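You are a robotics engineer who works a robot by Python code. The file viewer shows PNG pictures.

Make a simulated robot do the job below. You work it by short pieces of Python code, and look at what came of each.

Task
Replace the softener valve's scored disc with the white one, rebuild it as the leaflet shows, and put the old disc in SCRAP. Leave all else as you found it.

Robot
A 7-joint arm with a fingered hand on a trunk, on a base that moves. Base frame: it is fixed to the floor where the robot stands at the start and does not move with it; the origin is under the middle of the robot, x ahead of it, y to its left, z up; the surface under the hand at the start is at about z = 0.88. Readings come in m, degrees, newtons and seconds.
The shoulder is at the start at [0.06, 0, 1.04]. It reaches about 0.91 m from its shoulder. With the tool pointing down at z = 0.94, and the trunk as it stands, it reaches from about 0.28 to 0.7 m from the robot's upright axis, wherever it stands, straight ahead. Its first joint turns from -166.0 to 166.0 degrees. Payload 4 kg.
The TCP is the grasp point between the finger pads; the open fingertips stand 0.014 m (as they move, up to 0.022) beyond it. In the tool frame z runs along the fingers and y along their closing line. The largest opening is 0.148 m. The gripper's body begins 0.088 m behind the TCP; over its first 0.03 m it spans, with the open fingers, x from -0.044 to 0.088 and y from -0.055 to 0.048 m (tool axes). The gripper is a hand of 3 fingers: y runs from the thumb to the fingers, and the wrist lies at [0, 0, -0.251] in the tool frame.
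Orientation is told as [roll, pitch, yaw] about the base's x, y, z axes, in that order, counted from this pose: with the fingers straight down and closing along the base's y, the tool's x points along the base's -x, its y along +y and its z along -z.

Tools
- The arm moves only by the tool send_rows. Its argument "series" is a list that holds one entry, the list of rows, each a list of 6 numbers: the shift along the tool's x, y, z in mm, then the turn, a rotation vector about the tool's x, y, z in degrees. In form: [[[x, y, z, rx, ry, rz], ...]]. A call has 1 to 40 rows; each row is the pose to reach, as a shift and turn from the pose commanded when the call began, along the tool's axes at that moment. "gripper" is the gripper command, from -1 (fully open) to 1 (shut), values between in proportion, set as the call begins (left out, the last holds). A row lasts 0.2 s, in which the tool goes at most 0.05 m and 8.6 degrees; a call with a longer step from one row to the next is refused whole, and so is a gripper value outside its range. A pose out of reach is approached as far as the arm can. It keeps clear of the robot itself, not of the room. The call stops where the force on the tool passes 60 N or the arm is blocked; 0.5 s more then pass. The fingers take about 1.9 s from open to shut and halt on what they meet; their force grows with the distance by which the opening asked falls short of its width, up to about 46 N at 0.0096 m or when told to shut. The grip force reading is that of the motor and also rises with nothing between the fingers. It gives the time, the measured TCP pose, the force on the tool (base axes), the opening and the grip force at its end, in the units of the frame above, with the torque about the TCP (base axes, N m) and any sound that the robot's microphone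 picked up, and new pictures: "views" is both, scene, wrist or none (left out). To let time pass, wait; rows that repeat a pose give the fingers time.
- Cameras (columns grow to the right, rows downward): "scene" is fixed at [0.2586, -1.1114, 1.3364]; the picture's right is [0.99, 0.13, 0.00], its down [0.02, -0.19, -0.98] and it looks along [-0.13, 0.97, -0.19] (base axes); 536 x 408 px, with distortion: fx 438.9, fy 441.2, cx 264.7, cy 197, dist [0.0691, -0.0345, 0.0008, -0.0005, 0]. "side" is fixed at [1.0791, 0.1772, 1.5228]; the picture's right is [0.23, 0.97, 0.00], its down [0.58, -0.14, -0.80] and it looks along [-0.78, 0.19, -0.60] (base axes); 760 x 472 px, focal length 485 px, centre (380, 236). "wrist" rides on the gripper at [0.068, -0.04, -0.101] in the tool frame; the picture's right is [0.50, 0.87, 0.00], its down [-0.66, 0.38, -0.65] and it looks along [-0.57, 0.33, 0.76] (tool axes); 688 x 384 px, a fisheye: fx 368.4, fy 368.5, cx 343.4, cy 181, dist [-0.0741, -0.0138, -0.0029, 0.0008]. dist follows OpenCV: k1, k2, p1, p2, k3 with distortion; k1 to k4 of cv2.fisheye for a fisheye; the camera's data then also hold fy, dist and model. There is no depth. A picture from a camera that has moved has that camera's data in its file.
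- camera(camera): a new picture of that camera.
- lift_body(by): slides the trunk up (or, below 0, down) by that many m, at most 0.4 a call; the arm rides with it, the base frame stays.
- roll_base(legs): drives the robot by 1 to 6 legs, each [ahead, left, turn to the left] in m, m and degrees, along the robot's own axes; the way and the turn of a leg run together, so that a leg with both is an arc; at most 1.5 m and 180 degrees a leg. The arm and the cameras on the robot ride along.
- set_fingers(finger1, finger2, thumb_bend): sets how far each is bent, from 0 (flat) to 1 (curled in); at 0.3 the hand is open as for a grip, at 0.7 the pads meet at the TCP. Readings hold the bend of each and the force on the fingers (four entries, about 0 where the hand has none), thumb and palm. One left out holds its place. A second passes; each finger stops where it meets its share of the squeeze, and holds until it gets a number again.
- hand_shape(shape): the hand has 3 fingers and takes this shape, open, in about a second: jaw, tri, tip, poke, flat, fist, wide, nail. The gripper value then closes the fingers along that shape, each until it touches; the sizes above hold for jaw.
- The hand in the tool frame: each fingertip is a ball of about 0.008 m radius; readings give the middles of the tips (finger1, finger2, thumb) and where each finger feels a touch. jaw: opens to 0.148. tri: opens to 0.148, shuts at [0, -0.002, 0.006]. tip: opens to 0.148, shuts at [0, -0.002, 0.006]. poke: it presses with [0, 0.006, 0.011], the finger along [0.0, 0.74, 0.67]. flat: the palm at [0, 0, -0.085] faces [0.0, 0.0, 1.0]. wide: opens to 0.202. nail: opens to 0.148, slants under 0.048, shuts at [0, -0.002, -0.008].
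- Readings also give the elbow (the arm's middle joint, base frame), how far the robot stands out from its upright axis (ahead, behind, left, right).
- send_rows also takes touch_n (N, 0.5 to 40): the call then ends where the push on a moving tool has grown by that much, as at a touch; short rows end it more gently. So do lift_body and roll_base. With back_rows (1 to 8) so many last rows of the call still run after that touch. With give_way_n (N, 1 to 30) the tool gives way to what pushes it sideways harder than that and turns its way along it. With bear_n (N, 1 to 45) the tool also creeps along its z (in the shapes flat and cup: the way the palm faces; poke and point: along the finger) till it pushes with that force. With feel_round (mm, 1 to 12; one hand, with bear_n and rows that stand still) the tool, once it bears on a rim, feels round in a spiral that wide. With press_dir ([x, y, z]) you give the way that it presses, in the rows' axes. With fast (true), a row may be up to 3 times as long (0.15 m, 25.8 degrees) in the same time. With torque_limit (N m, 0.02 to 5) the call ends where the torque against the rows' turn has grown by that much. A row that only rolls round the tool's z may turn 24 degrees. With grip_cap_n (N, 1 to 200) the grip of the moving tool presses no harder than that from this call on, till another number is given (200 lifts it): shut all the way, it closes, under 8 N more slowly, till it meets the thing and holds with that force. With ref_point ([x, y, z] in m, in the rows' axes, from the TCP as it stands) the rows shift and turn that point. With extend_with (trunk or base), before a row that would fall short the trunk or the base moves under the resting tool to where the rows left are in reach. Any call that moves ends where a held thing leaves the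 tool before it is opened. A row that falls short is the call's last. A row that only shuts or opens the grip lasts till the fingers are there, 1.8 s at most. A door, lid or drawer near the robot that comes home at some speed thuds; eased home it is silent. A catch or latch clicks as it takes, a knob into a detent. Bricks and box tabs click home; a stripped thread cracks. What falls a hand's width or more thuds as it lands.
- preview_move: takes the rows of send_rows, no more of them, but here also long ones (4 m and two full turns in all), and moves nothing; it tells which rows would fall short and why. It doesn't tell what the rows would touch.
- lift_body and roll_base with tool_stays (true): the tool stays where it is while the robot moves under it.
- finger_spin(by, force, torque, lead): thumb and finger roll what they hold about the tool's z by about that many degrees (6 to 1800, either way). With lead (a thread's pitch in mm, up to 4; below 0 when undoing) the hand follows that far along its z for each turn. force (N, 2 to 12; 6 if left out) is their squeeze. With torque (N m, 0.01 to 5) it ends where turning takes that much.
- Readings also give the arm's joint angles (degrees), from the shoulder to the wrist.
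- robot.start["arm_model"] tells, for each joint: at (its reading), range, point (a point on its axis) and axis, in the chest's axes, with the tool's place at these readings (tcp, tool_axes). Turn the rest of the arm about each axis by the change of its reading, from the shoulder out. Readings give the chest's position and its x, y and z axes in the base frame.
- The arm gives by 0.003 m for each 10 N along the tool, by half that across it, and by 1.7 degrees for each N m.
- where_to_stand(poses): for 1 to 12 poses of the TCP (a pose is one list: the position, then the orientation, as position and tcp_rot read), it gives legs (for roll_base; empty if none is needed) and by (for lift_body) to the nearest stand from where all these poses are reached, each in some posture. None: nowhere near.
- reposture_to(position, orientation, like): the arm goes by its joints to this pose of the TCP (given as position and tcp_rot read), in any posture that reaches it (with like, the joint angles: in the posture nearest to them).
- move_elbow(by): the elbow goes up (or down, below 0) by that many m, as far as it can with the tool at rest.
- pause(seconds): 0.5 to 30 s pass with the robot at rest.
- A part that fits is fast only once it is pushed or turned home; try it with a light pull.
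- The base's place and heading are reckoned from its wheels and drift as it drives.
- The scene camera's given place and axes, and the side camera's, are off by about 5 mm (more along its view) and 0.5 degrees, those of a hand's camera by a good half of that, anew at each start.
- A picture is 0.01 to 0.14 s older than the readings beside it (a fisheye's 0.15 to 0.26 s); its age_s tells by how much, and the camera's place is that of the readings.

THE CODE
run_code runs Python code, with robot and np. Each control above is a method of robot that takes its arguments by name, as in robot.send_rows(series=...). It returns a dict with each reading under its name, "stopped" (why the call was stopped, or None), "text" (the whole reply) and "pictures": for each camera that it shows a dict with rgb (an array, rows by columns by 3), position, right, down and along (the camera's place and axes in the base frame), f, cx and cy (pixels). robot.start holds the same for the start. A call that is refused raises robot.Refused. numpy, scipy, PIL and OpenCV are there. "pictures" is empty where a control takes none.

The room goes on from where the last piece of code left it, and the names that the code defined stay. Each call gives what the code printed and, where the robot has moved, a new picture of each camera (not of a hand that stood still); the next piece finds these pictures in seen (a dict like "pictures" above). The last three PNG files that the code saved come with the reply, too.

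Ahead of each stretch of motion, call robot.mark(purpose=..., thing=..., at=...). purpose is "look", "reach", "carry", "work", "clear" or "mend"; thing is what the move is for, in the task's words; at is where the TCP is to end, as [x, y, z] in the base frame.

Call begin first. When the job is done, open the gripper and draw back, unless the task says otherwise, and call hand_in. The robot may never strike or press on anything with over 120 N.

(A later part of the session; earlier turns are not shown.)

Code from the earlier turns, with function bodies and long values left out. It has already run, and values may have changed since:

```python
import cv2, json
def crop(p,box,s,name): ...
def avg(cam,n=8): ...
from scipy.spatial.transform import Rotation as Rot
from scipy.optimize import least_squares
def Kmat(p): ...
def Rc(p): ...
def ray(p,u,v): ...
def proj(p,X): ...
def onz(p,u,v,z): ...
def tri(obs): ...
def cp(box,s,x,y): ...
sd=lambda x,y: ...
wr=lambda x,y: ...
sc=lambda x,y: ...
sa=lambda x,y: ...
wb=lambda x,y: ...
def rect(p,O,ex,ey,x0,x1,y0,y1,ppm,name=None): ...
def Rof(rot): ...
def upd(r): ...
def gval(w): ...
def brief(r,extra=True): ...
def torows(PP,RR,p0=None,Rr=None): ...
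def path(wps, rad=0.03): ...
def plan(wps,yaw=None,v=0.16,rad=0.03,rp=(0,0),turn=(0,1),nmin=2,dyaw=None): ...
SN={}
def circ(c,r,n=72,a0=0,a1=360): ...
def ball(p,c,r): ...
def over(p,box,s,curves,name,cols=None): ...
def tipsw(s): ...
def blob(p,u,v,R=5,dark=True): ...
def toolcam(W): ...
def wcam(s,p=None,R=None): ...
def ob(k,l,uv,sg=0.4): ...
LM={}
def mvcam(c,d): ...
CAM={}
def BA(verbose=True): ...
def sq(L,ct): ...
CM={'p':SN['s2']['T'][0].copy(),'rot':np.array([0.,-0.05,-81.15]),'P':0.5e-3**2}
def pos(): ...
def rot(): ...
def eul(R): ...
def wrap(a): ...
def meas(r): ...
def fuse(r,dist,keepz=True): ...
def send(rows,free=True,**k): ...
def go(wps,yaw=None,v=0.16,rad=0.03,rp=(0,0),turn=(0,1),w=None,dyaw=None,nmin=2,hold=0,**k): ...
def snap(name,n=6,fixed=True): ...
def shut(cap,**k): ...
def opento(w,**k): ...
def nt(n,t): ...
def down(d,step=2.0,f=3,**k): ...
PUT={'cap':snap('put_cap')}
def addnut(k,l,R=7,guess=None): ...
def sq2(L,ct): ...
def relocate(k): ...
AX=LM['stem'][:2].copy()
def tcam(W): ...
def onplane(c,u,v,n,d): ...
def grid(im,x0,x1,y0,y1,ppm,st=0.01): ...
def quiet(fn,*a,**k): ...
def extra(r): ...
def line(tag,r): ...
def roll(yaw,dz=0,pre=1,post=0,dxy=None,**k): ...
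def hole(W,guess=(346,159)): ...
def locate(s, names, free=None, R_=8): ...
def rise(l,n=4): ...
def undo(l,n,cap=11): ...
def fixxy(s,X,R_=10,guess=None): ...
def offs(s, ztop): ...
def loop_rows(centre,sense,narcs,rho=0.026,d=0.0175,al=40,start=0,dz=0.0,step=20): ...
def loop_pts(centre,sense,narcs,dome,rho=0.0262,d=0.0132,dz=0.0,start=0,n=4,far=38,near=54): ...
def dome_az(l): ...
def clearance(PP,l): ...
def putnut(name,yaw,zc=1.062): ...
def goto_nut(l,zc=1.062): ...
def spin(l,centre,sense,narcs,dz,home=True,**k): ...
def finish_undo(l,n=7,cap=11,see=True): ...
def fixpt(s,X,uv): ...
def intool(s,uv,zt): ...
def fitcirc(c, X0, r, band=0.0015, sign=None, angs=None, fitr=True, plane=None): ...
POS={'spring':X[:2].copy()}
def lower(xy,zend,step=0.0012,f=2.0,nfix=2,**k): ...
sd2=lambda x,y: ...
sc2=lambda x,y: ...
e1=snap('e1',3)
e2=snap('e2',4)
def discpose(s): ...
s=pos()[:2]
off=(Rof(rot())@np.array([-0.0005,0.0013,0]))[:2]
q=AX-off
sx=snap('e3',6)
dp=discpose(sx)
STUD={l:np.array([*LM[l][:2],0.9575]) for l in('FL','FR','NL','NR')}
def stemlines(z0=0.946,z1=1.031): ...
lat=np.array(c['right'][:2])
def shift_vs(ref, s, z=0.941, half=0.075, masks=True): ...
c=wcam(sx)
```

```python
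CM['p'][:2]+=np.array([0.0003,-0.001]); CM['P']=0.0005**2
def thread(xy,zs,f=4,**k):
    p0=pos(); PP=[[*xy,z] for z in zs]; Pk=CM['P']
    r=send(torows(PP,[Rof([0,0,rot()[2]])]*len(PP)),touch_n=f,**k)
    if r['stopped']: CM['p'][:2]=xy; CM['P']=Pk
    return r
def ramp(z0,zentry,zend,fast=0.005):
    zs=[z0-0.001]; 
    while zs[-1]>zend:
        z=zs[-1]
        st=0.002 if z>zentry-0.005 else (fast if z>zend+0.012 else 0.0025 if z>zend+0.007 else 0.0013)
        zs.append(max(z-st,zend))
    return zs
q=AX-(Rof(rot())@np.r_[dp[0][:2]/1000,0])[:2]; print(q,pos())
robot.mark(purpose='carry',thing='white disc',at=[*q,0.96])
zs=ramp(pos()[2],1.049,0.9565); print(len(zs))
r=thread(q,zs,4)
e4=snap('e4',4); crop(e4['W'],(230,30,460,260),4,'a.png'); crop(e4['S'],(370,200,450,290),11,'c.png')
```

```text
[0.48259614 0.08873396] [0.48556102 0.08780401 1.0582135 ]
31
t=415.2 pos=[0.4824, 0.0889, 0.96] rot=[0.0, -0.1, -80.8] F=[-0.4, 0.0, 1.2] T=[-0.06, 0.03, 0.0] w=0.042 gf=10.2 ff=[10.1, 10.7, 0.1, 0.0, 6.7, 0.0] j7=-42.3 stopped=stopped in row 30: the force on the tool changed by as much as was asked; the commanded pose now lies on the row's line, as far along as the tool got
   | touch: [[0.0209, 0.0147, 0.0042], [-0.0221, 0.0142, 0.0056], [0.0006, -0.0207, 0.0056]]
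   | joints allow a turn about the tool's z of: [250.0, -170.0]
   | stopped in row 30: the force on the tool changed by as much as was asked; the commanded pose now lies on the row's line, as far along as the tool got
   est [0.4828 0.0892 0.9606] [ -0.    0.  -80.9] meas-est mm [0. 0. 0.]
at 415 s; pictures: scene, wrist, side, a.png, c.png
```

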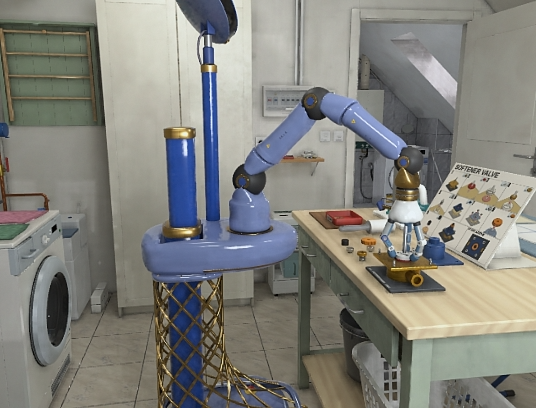

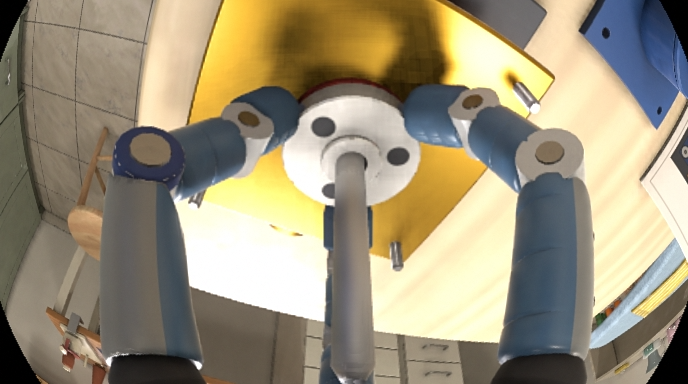

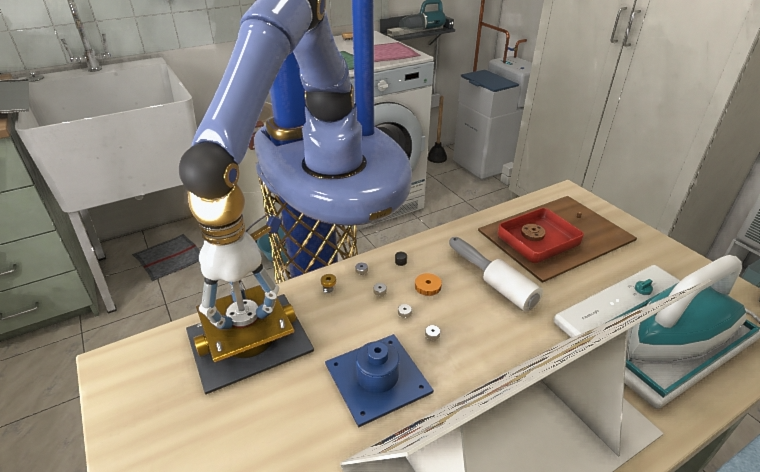

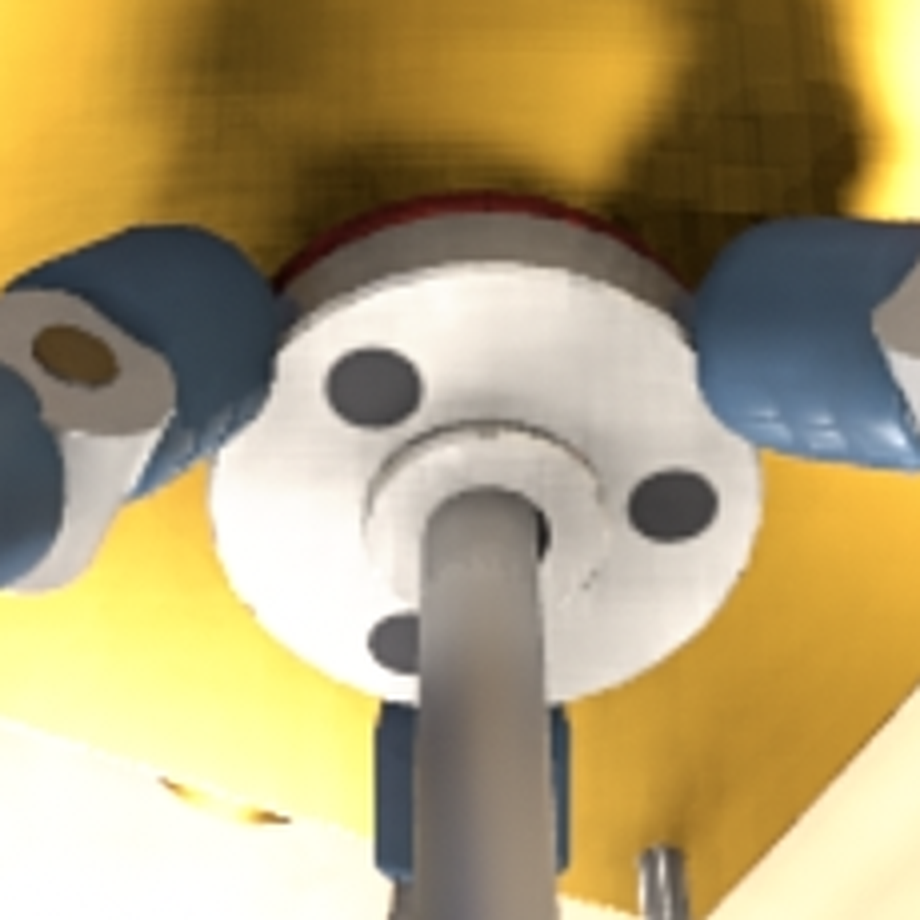

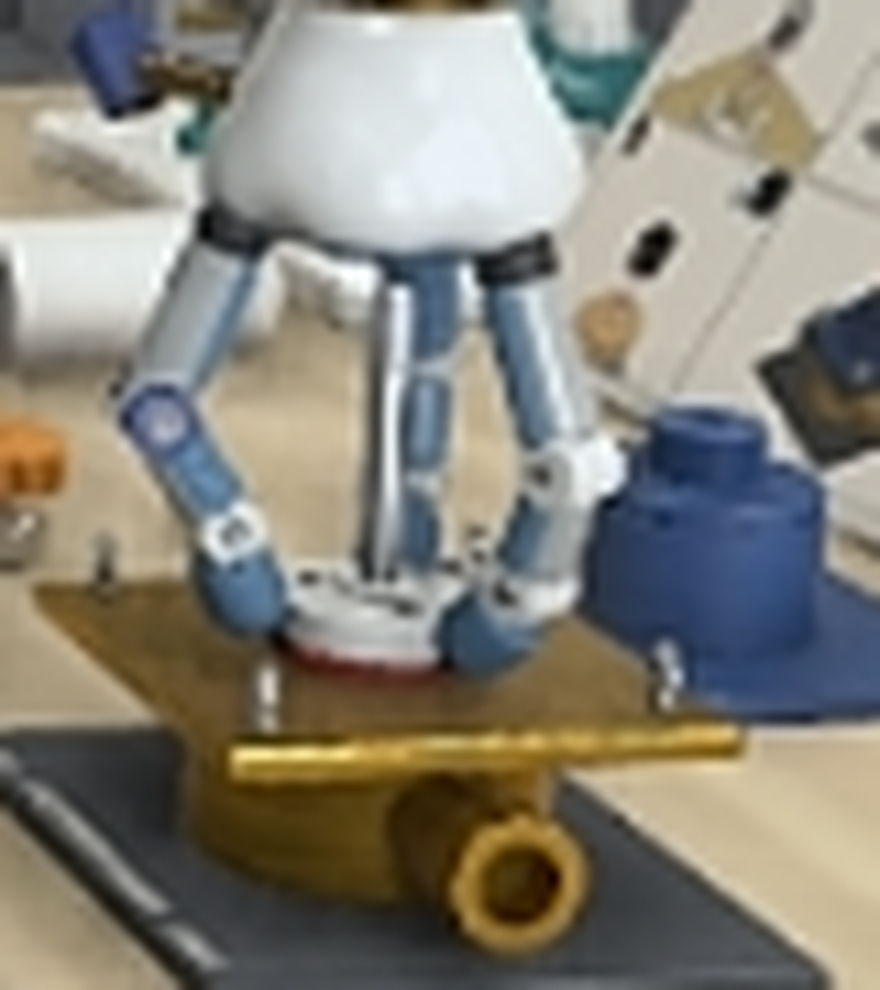

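```python
robot.mark(purpose='clear',thing='white disc',at=pos().round(4).tolist())
r=opento(0.058)
e5=snap('e5',3)
pw=PUT['washer']; X=onz(wcam(pw),*cp((230,30),4,456,495),pw['pos'][2]-0.0035); X,rr,n=fitcirc(wcam(pw),X,0.015,angs=np.arange(0,360,5)); print(X,rr)
POS['washer']=X[:2].copy(); s=POS['washer']; q=pos()[:2]
robot.mark(purpose='reach',thing='brass washer',at=[*s,0.9095])
r=go([[*q,1.066],[*(q*0.35+s*0.65),1.064],[*s,0.99],[*s,0.935]],yaw=-81,v=0.18,rad=[0.015,0.04,0.04],hold=2)
sx=snap('f0',4); c=wcam(sx); X2,rr,n=fitcirc(c,X,0.015,band=0.0025); print(X2,rr,(X2-X)*1e3)
over(c,(260,40,430,200),6,[circ(X2,0.015),circ(X2,0.0057)],'a.png'); crop(sx['D'],(200,270,290,350),11,'b.png')
```

```text
t=416.5 pos=[0.4825, 0.0889, 0.9596] rot=[0.0, 0.0, -80.8] F=[0.2, 0.7, 0.1] T=[0.0, -0.05, -0.01] w=0.0567 gf=0.0 ff=[0.0, 0.0, 0.0, 0.0, 0.1, 0.0] j7=-42.4 stopped=None
   | mean force: [0.12, 0.05, 0.34]
   | joints allow a turn about the tool's z of: [250.0, -170.0]
   est [0.4826 0.0887 0.9606] [ -0.    0.  -80.9] meas-est mm [ 0.3  0.5 -0.4]
[0.38814341 0.24015901 0.90583291] 0.014665855289926085
t=419.8 pos=[0.387, 0.2404, 0.9344] rot=[0.0, 0.0, -80.8] F=[0.6, 0.0, 0.4] T=[-0.01, 0.02, 0.01] w=0.0567 gf=0.1 ff=[0.0, 0.1, 0.0, 0.1, 0.0, 0.0] j7=-26.5 stopped=None
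   | mean force: [-0.22, -0.06, -0.2]
   | joints allow a turn about the tool's z of: [250.0, -210.0]
   est [0.3876 0.2402 0.9351] [ -0.    0.  -80.9] meas-est mm [-0.5  0.1  0.1]
[0.38787469 0.24038971 0.90583291] 0.014658255267631402 [-0.26872796  0.23070654  0.        ]
at 420 s; pictures: scene, wrist, side, a.png, b.png
```

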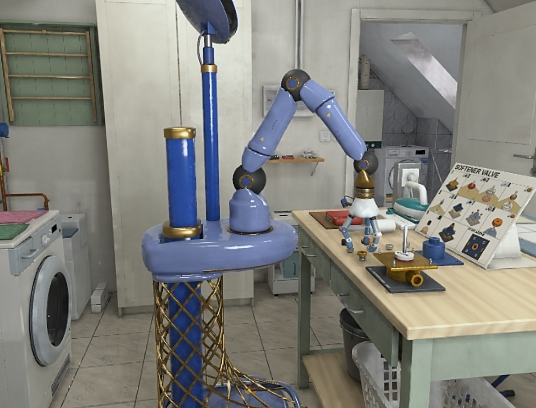

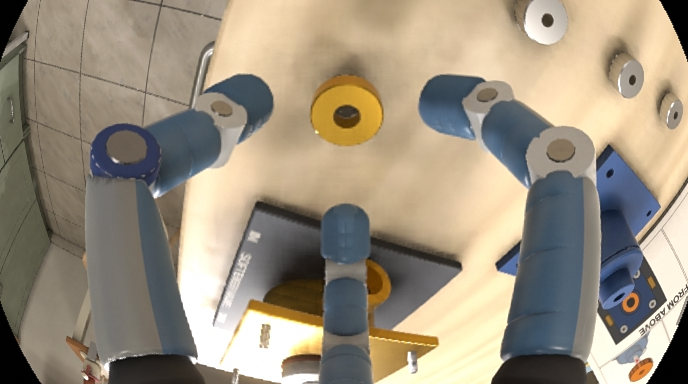

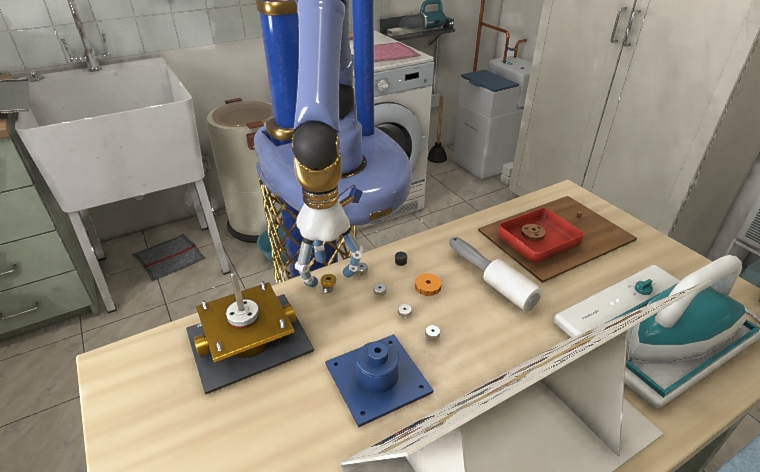

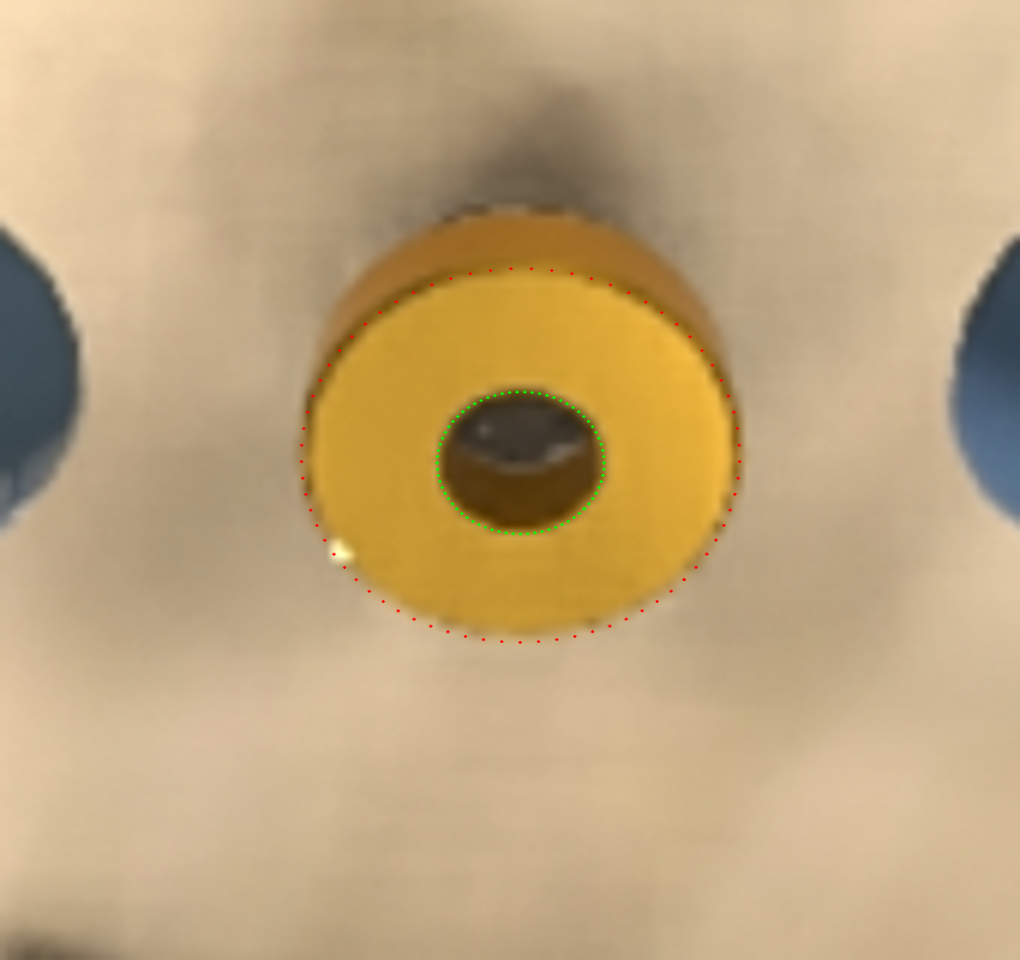

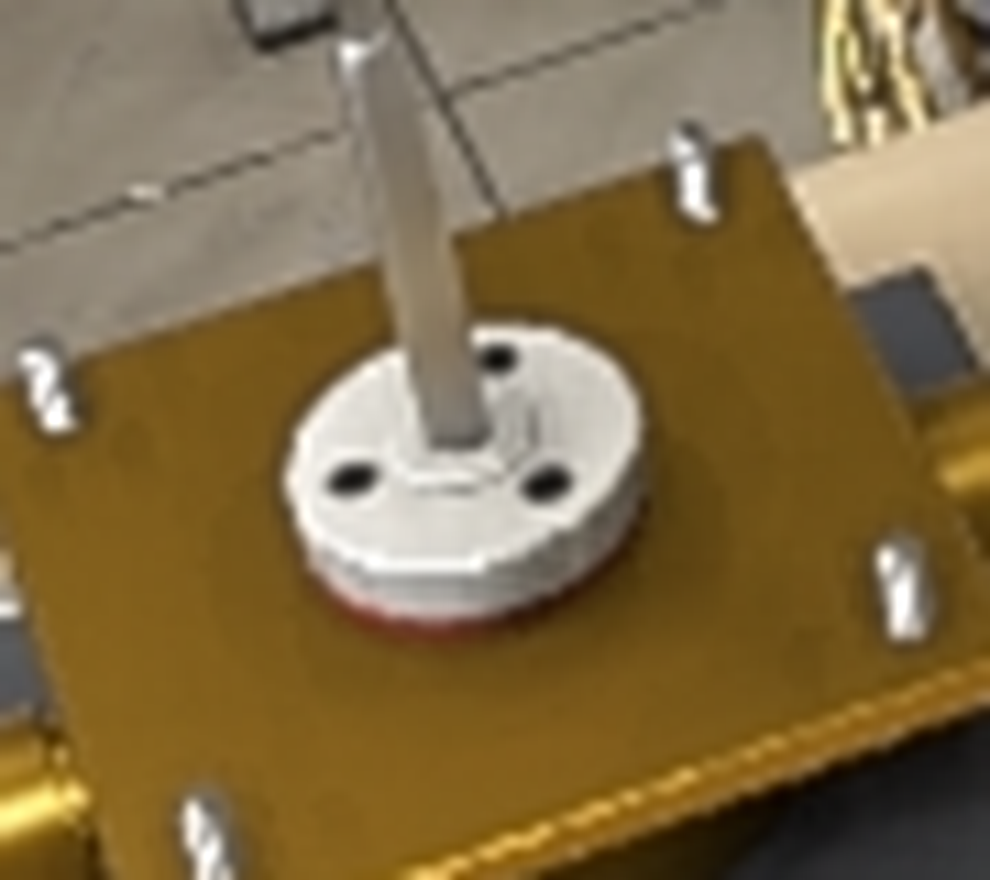

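```python
s=X2[:2]
r=go([[*s,0.9094]],v=0.05,w=0.042,hold=1)
r=shut(7)
f1=snap('f1',3)
assert 0.022<r['grip_width']<0.031
robot.mark(purpose='carry',thing='brass washer',at=[*AX,0.972])
s=pos()[:2]; q=AX
r=go([[*s,1.0],[*(q*0.4+s*0.6),1.068],[*q,1.07],[*q,1.058]],yaw=-81,v=0.16,rad=[0.04,0.04,0.012],hold=2)
sx=snap('f2',5); ct=tcam(sx['W'])
Y=intool(sx,(345,154),0.004); Y,ry,n=fitcirc(ct,Y,0.0057,band=0.0025); print(Y,ry,n)
for k in ('q6','p3','q3'): print(k,shift_vs(SN[k],sx).tolist())
over(ct,(230,0,460,230),4,[circ(Y,0.0057),circ(Y,0.0148)],'a.png');crop(sx['S'],(340,190,450,280),9,'c.png')
```

```text
t=421.1 pos=[0.389, 0.2407, 0.9077] rot=[0.0, 0.0, -80.8] F=[0.0, -0.1, -0.4] T=[-0.02, 0.0, 0.02] w=0.0416 gf=0.0 ff=[0.0, 0.1, 0.0, 0.0, 0.0, 0.0] j7=-27.4 stopped=None
   | joints allow a turn about the tool's z of: [250.0, -210.0]
   est [0.3884 0.2405 0.9091] [ -0.    0.  -80.9] meas-est mm [ 0.9  0.2 -0.5]
t=422.3 pos=[0.389, 0.2407, 0.9078] rot=[0.0, 0.0, -80.8] F=[0.3, -0.1, 0.8] T=[0.02, 0.03, -0.02] w=0.0251 gf=5.4 ff=[4.1, 3.5, 0.0, 0.0, 4.0, 0.0] j7=-27.4 stopped=None
   | mean force: [-0.37, -0.13, 0.05]
   | touch: [[0.0137, 0.0085, 0.0062], [-0.0109, 0.008, 0.006], [0.0009, -0.014, 0.0059]]
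   | joints allow a turn about the tool's z of: [250.0, -210.0]
   est [0.3884 0.2405 0.9091] [ -0.    0.  -80.9] meas-est mm [ 0.9  0.2 -0.4]
t=425.7 pos=[0.4848, 0.088, 1.0569] rot=[0.0, 0.0, -80.8] F=[0.3, -0.9, -0.3] T=[0.01, -0.02, 0.0] w=0.0261 gf=4.8 ff=[4.8, 4.1, 0.0, 0.0, 4.4, 0.1] j7=-40.8 stopped=None
   | mean force: [-0.23, -0.15, -0.21]
   | touch: [[0.0132, 0.0084, 0.0061], [-0.0115, 0.0089, 0.005], [0.0002, -0.0143, 0.0061]]
   | joints allow a turn about the tool's z of: [240.0, -170.0]
   est [0.4851 0.0884 1.0575] [ -0.    0.  -80.9] meas-est mm [-0.1  0.  -0.3]
[-0.00159402  0.00164832  0.004     ] 0.005769594191093199 60
q6 [[-3.0, -1.33, 0.94], [1.0, 0.0, 0.99]]
p3 [[-1.67, -0.33, 0.97], [0.0, 1.33, 0.99]]
q3 [[-2.33, -1.33, 0.96], [0.33, 0.67, 0.99]]
at 426 s; pictures: scene, wrist, side, a.png, c.png
```

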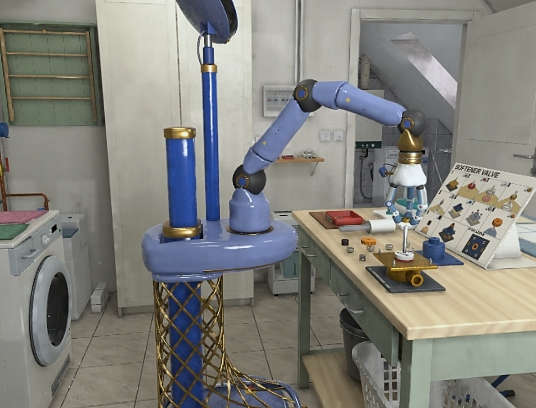

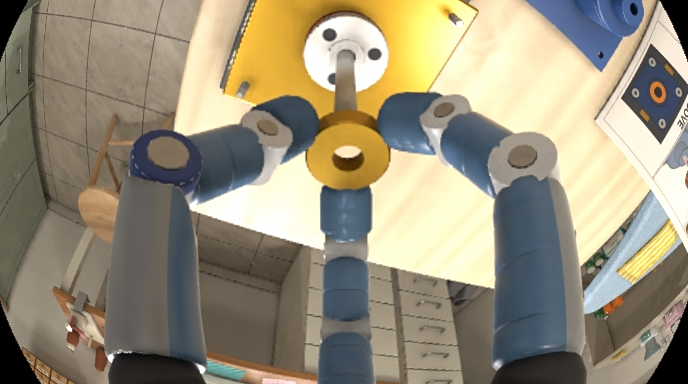

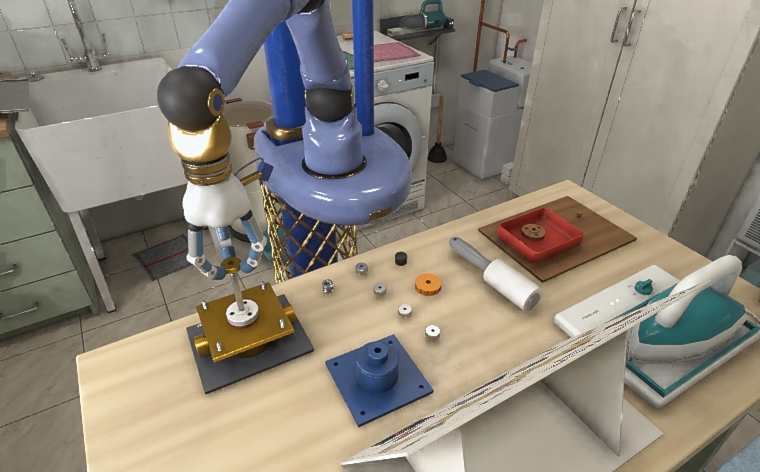

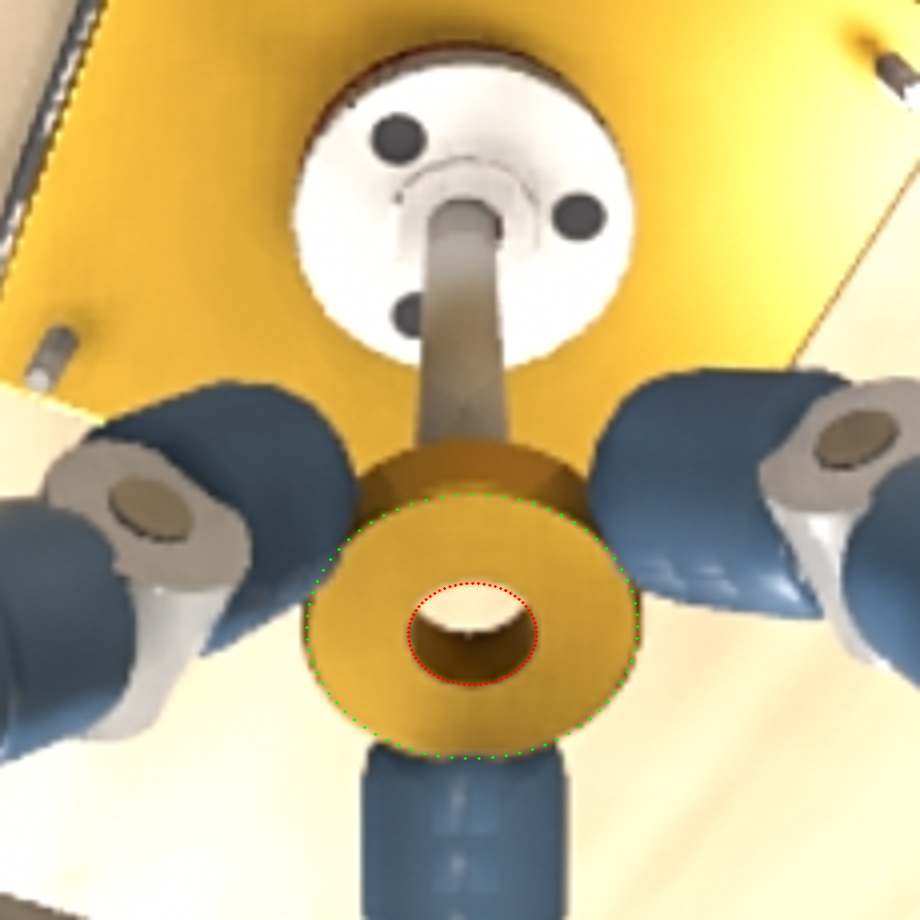

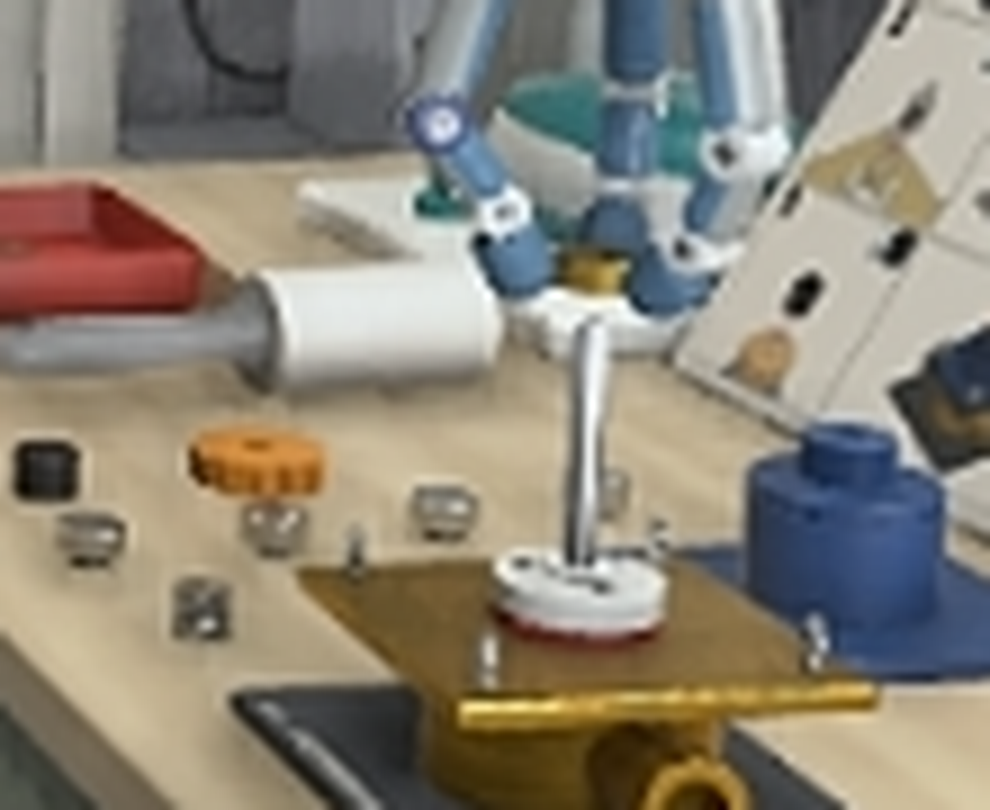

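```python
q=AX-(Rof(rot())@np.array([-0.0012,0.0014,0]))[:2]; print(q,pos())
zs=ramp(pos()[2],1.047,0.968); print(len(zs))
r=thread(q,zs,3)
f3=snap('f3',4); crop(f3['W'],(230,30,460,260),4,'a.png')
```

```text
[0.48366723 0.08931994] [0.48509252 0.08837165 1.05754843]
27
t=431.6 pos=[0.4838, 0.0903, 0.9705] rot=[0.0, 0.0, -80.8] F=[0.1, 0.2, 1.0] T=[-0.02, 0.06, 0.01] w=0.0245 gf=6.3 ff=[6.0, 6.2, 0.1, 0.0, 6.1, 0.0] j7=-41.8 stopped=stopped in row 27: the force on the tool changed by as much as was asked; the commanded pose now lies on the row's line, as far along as the tool got
   | touch: [[0.0125, 0.0093, 0.0056], [-0.0128, 0.009, 0.0061], [0.0004, -0.0143, 0.0076]]
   | joints allow a turn about the tool's z of: [250.0, -170.0]
   | stopped in row 27: the force on the tool changed by as much as was asked; the commanded pose now lies on the row's line, as far along as the tool got
   est [0.4841 0.09   0.9713] [ -0.    0.  -80.9] meas-est mm [0. 0. 0.]
at 432 s; pictures: scene, wrist, side, a.png
```

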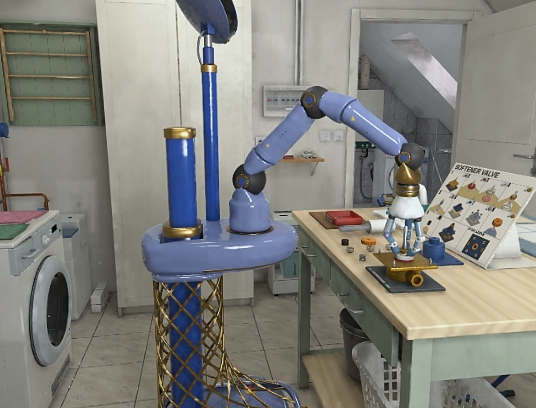

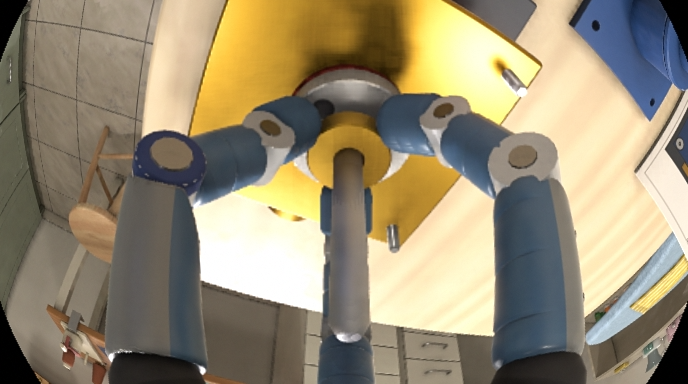

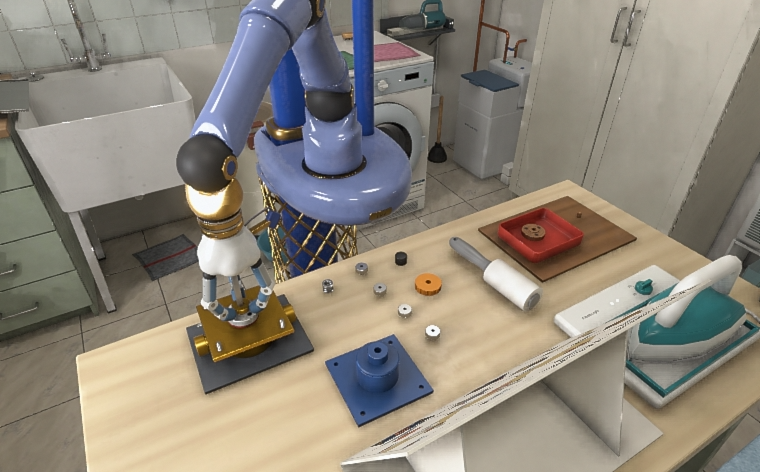

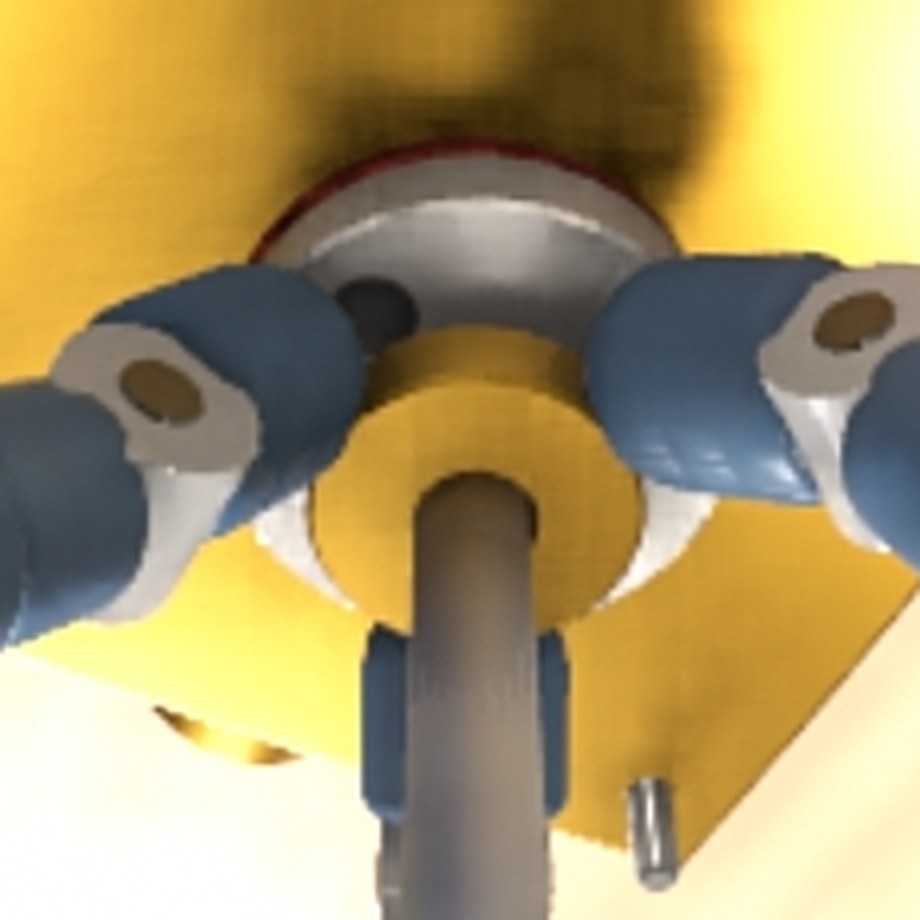

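```python
print(pos(),rot())
print(list(SN.keys()))
print({k:(v['pos'],v['rot']) for k,v in PUT.items()})
```

```text
[0.48366723 0.08931994 0.97134   ] [-4.39423721e-06  1.01263123e-05 -8.09398954e+01]
['s1', 's0', 's2', 's3', 's4', 's5', 's6', 'put_cap', 's7', 's8', 's9', 'put_knob', 's10', 's11', 's12', 'u0', 'u0b', 'v0', 'v1', 'v2', 'v3', 'v4', 'v5', 'v6', 'v7', 'w0', 'put_n1', 'x0', 'x1', 'x2', 'x3', 'x4', 'x5', 'x6', 'x7', 'x8', 'put_n2', 'hNR', 'cNR', 'y8', 'put_n3', 'hNL', 'cNL', 'z8', 'put_n4', 'k0', 'k1', 'k2', 'k3', 'k4', 'k5', 'put_cover', 'p0', 'p1', 'p2', 'p3', 'put_spring', 'q0', 'q2', 'q3', 'q4', 'q5', 'q6', 'q7', 'put_washer', 'd0', 'd1', 'd2', 't0', 't1', 't2', 'e0', 'e1', 'e2', 'e3', 'e4', 'e5', 'f0', 'f1', 'f2', 'f3']
{'cap': (array([0.34129423, 0.39757634, 0.89638753]), array([ 0.000000e+00, -3.000000e-02, -8.111715e+01])), 'knob': (array([0.42695704, 0.42904534, 0.89556   ]), array([-3.00000000e-02, -3.00000000e-02, -8.11058824e+01])), 'n1': (array([0.54936125, 0.39644621, 0.89776521]), array([-3.00000237e-02,  3.00256578e-02, -6.65735058e+01])), 'n2': (array([0.4871782 , 0.36329046, 0.89738351]), array([ -0.09012523,   0.09028316, -65.94000663])), 'n3': (array([0.42274355, 0.33375492, 0.89629796]), array([-5.98361110e-02,  3.03509287e-02, -3.50600004e+01])), 'n4': (array([0.35485679, 0.31405167, 0.89647519]), array([-1.17972694e-05, -6.00024060e-02, -4.50299968e+01])), 'cover': (array([0.60957665, 0.28445   , 0.92023031]), array([ 2.99733213e-02, -9.00125392e-02, -8.10299835e+01])), 'spring': (array([0.3885278 , 0.23972647, 0.89640009]), array([ 2.99879665e-02,  2.99951295e-02, -8.10759268e+01])), 'washer': (array([0.38889859, 0.24064679, 0.90933291]), array([-8.99990973e-02, -3.00029332e-02, -8.10881878e+01]))}
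at 432 s; pictures: none, as the robot has not moved
```

```python
s=snap('g0',3)
from PIL import Image
Image.fromarray(s['W']['rgb'].astype(np.uint8)).resize((1376,768),Image.LANCZOS).save('a.png')
Image.fromarray(s['D']['rgb'].astype(np.uint8)).resize((1520,944),Image.LANCZOS).save('b.png')
Image.fromarray(s['S']['rgb'].astype(np.uint8)).resize((1072,816),Image.LANCZOS).save('c.png')
```

```text
at 432 s; pictures: a.png, b.png, c.png
```

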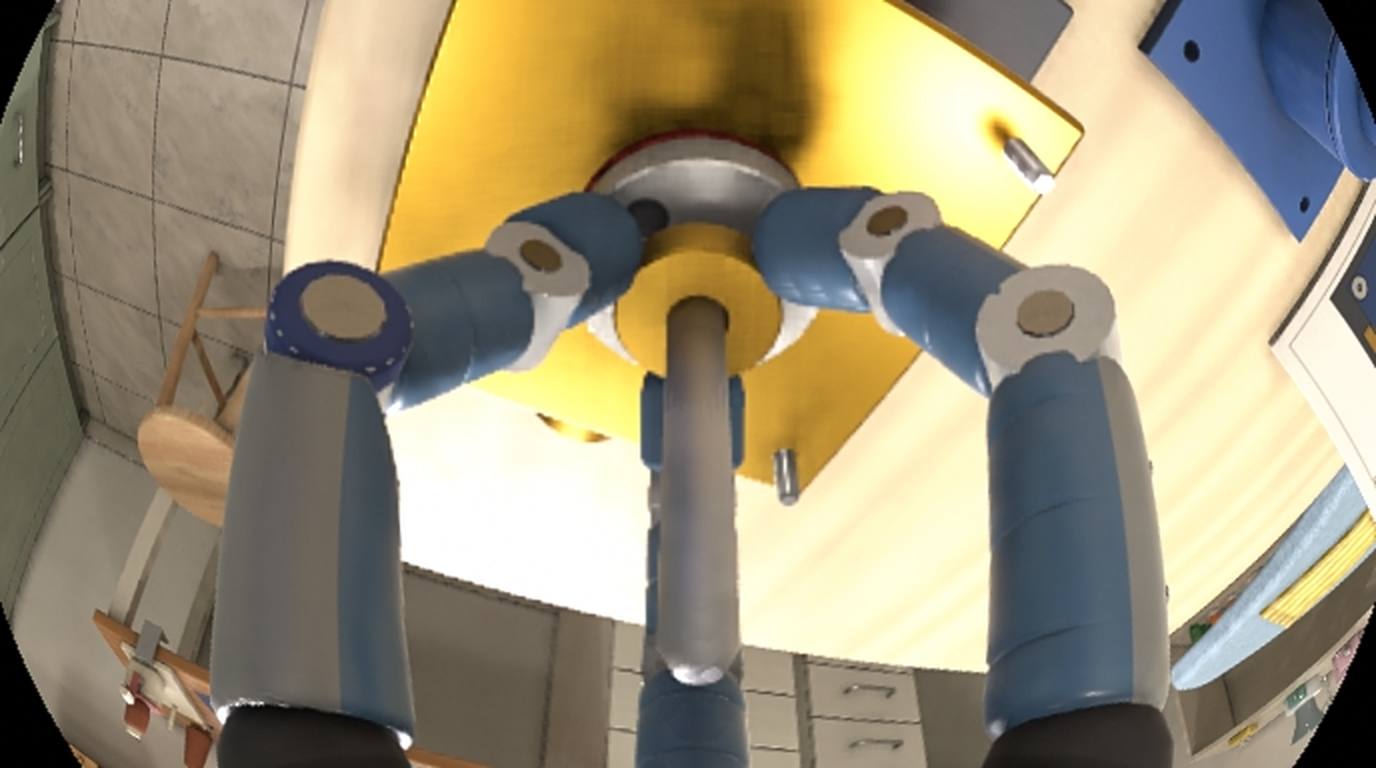

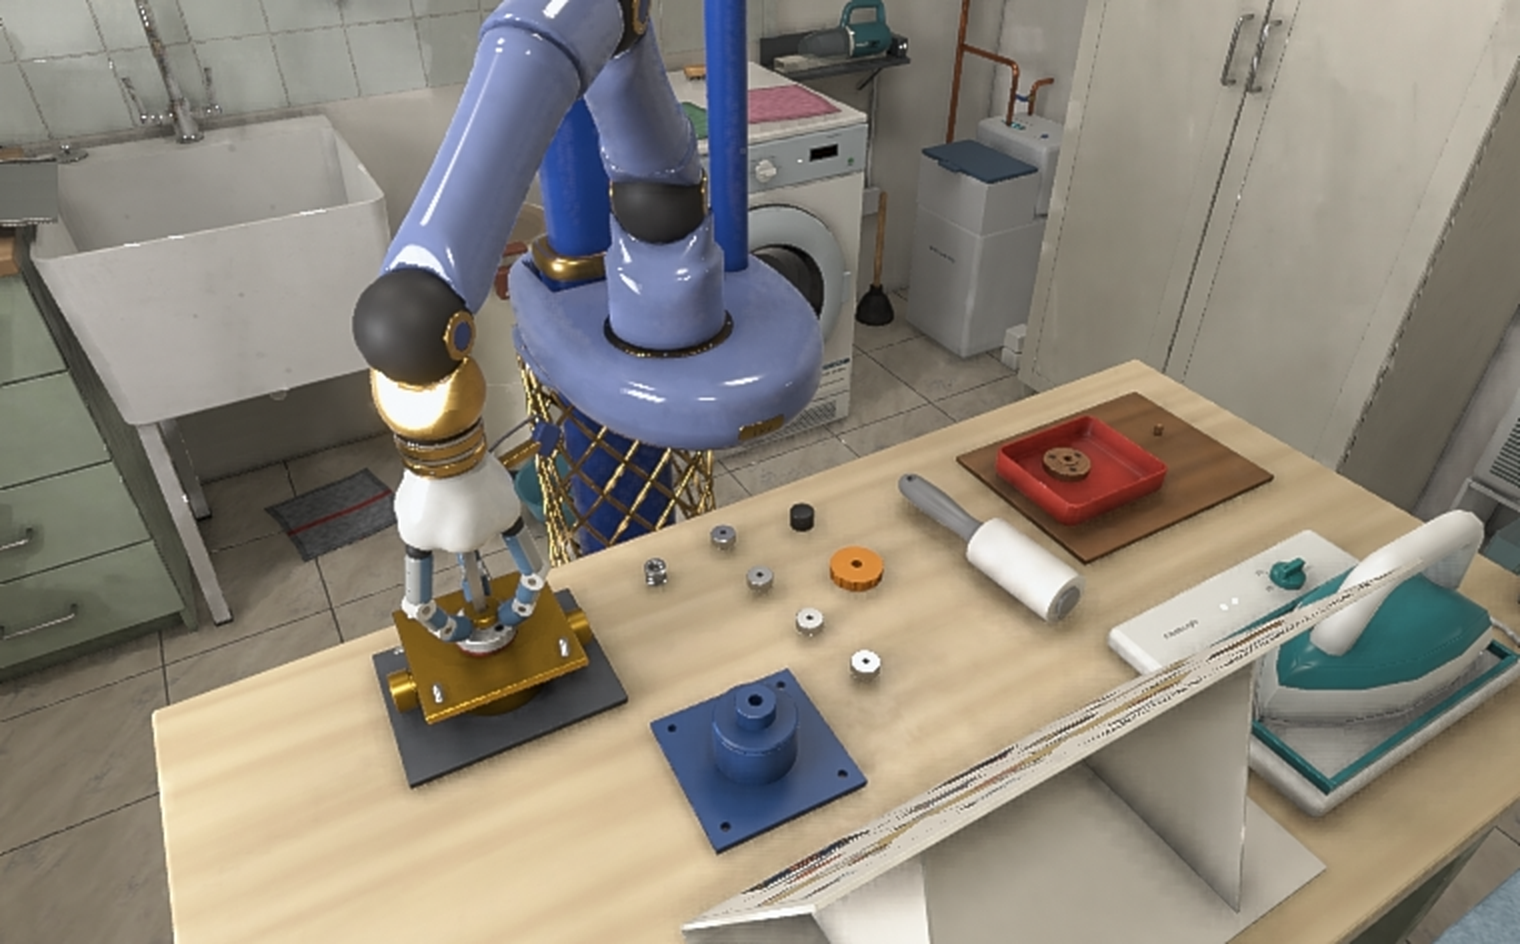

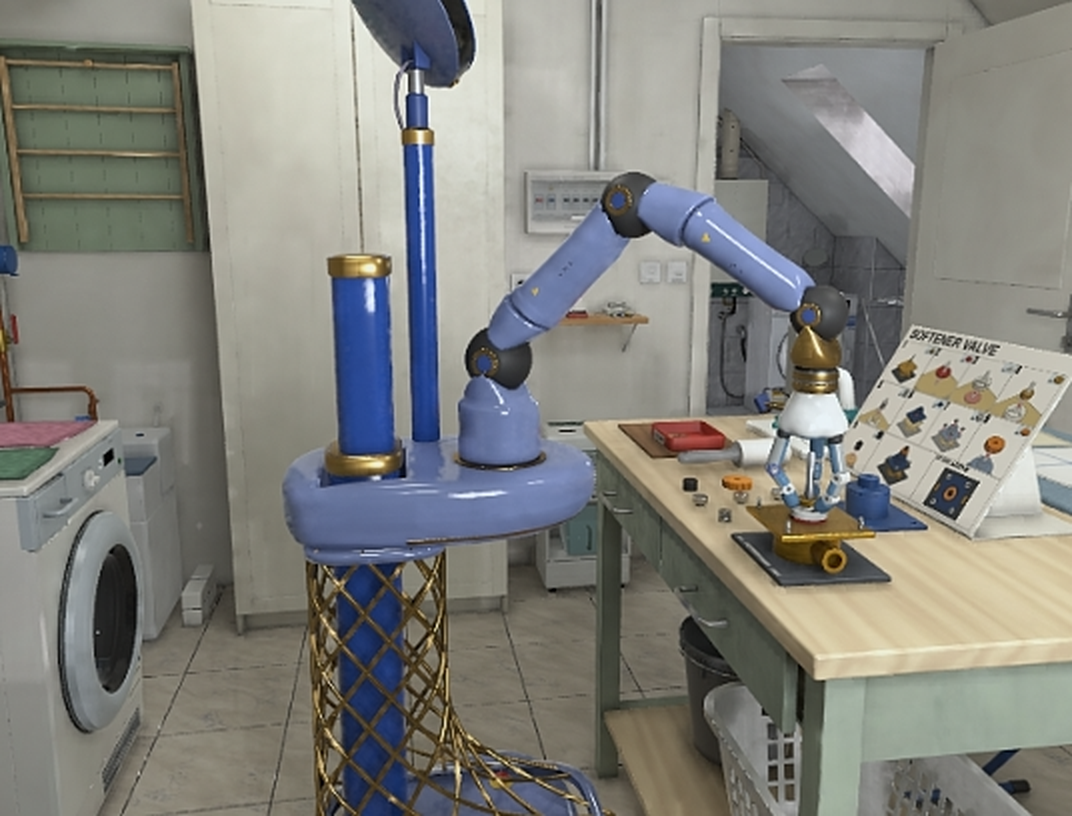

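```python
p=pos()
robot.mark(purpose='clear',thing='washer',at=[p[0],p[1],1.066])
r=opento(0.040)
s=snap('g1',3); crop(s['W'],(230,30,460,260),4,'a.png')
print(r['grip_width'],r['finger forces'])
```

```text
t=433.0 pos=[0.484, 0.0903, 0.9701] rot=[0.0, 0.0, -80.8] F=[-0.4, -0.3, -0.2] T=[0.0, 0.02, -0.02] w=0.0407 gf=0.2 ff=[0.1, 0.1, 0.0, 0.0, 0.0, 0.1] j7=-41.9 stopped=None
   | mean force: [-0.13, -0.15, 0.9]
   | joints allow a turn about the tool's z of: [250.0, -170.0]
   est [0.4837 0.0893 0.9713] [ -0.    0.  -80.9] meas-est mm [ 0.6  0.7 -0.4]
0.0407 [0.1, 0.1, 0.0, 0.0, 0.0, 0.1]
at 433 s; pictures: scene, wrist, side, a.png
```

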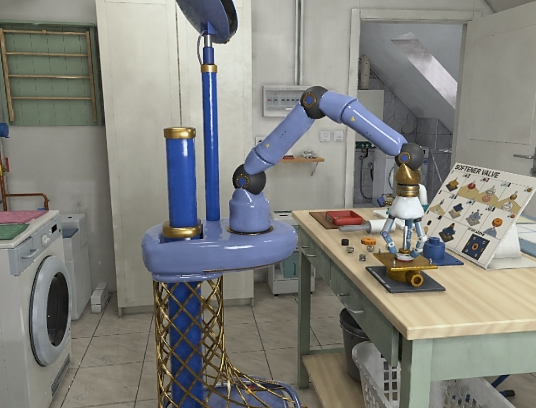

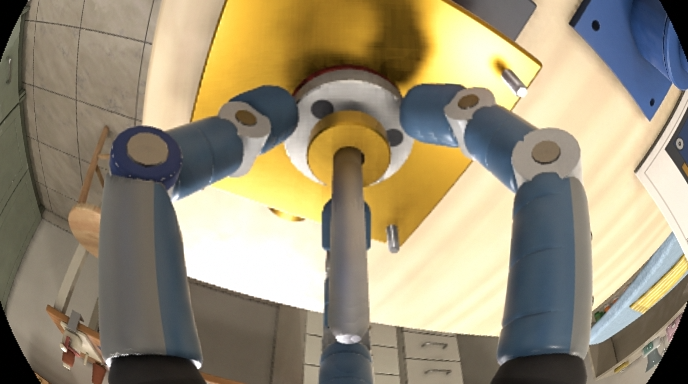

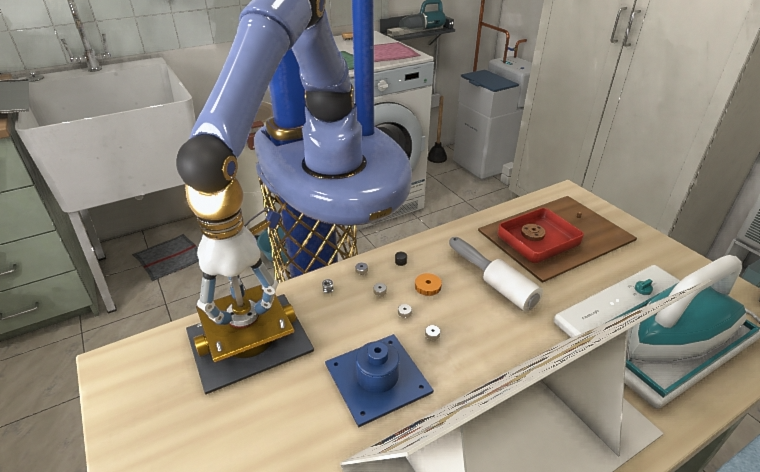

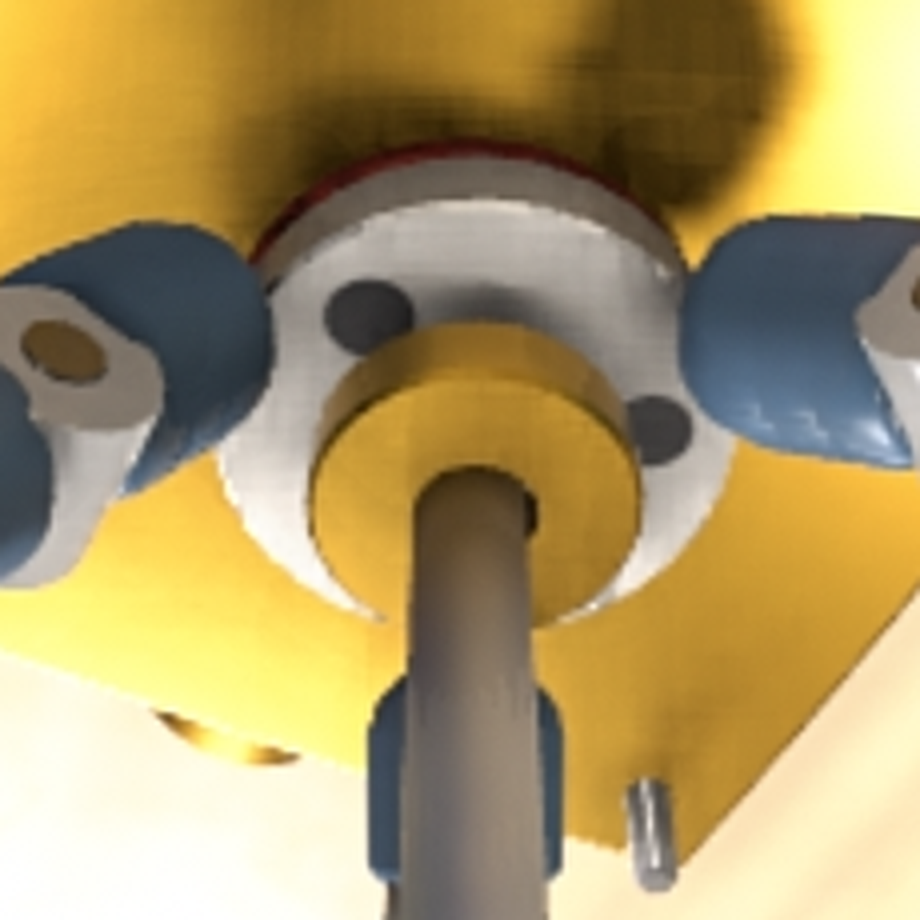

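```python
p=pos(); q=np.array(POS['spring'][:2])
robot.mark(purpose='reach',thing='spring',at=[*q,0.8964])
r=go([[*p[:2],1.075],[*(0.35*p[:2]+0.65*q),1.06],[*q,0.98],[*q,0.922]],yaw=-81,v=0.18,rad=[0.02,0.06,0.03],hold=2)
s=snap('g2',5)
c=wcam(s)
over(c,(230,30,460,260),4,[circ([*q,0.899],0.0105),circ([*q,0.881],0.0105)],'a.png')
c0=wcam(PUT['spring']); over(c0,(230,30,460,260),4,[circ([*q,0.899],0.0105),circ([*q,0.881],0.0105)],'b.png')
u,v=proj(CAM['D'],[*AX,0.96])[0].astype(int); crop(s['D'],(u-70,v-60,u+70,v+60),7,'c.png')
```

```text
t=436.3 pos=[0.3885, 0.2406, 0.9222] rot=[0.0, 0.0, -80.8] F=[0.1, 0.0, -1.3] T=[0.0, -0.02, -0.03] w=0.0405 gf=0.1 ff=[0.2, 0.1, 0.0, 0.0, 0.1, 0.0] j7=-26.5 stopped=None
   | mean force: [-0.06, 0.37, 0.06]
   | joints allow a turn about the tool's z of: [250.0, -210.0]
   est [0.3886 0.2405 0.9225] [ -0.    0.  -80.9] meas-est mm [0.3 0.3 0.4]
at 436 s; pictures: scene, wrist, side, a.png, b.png, c.png
```

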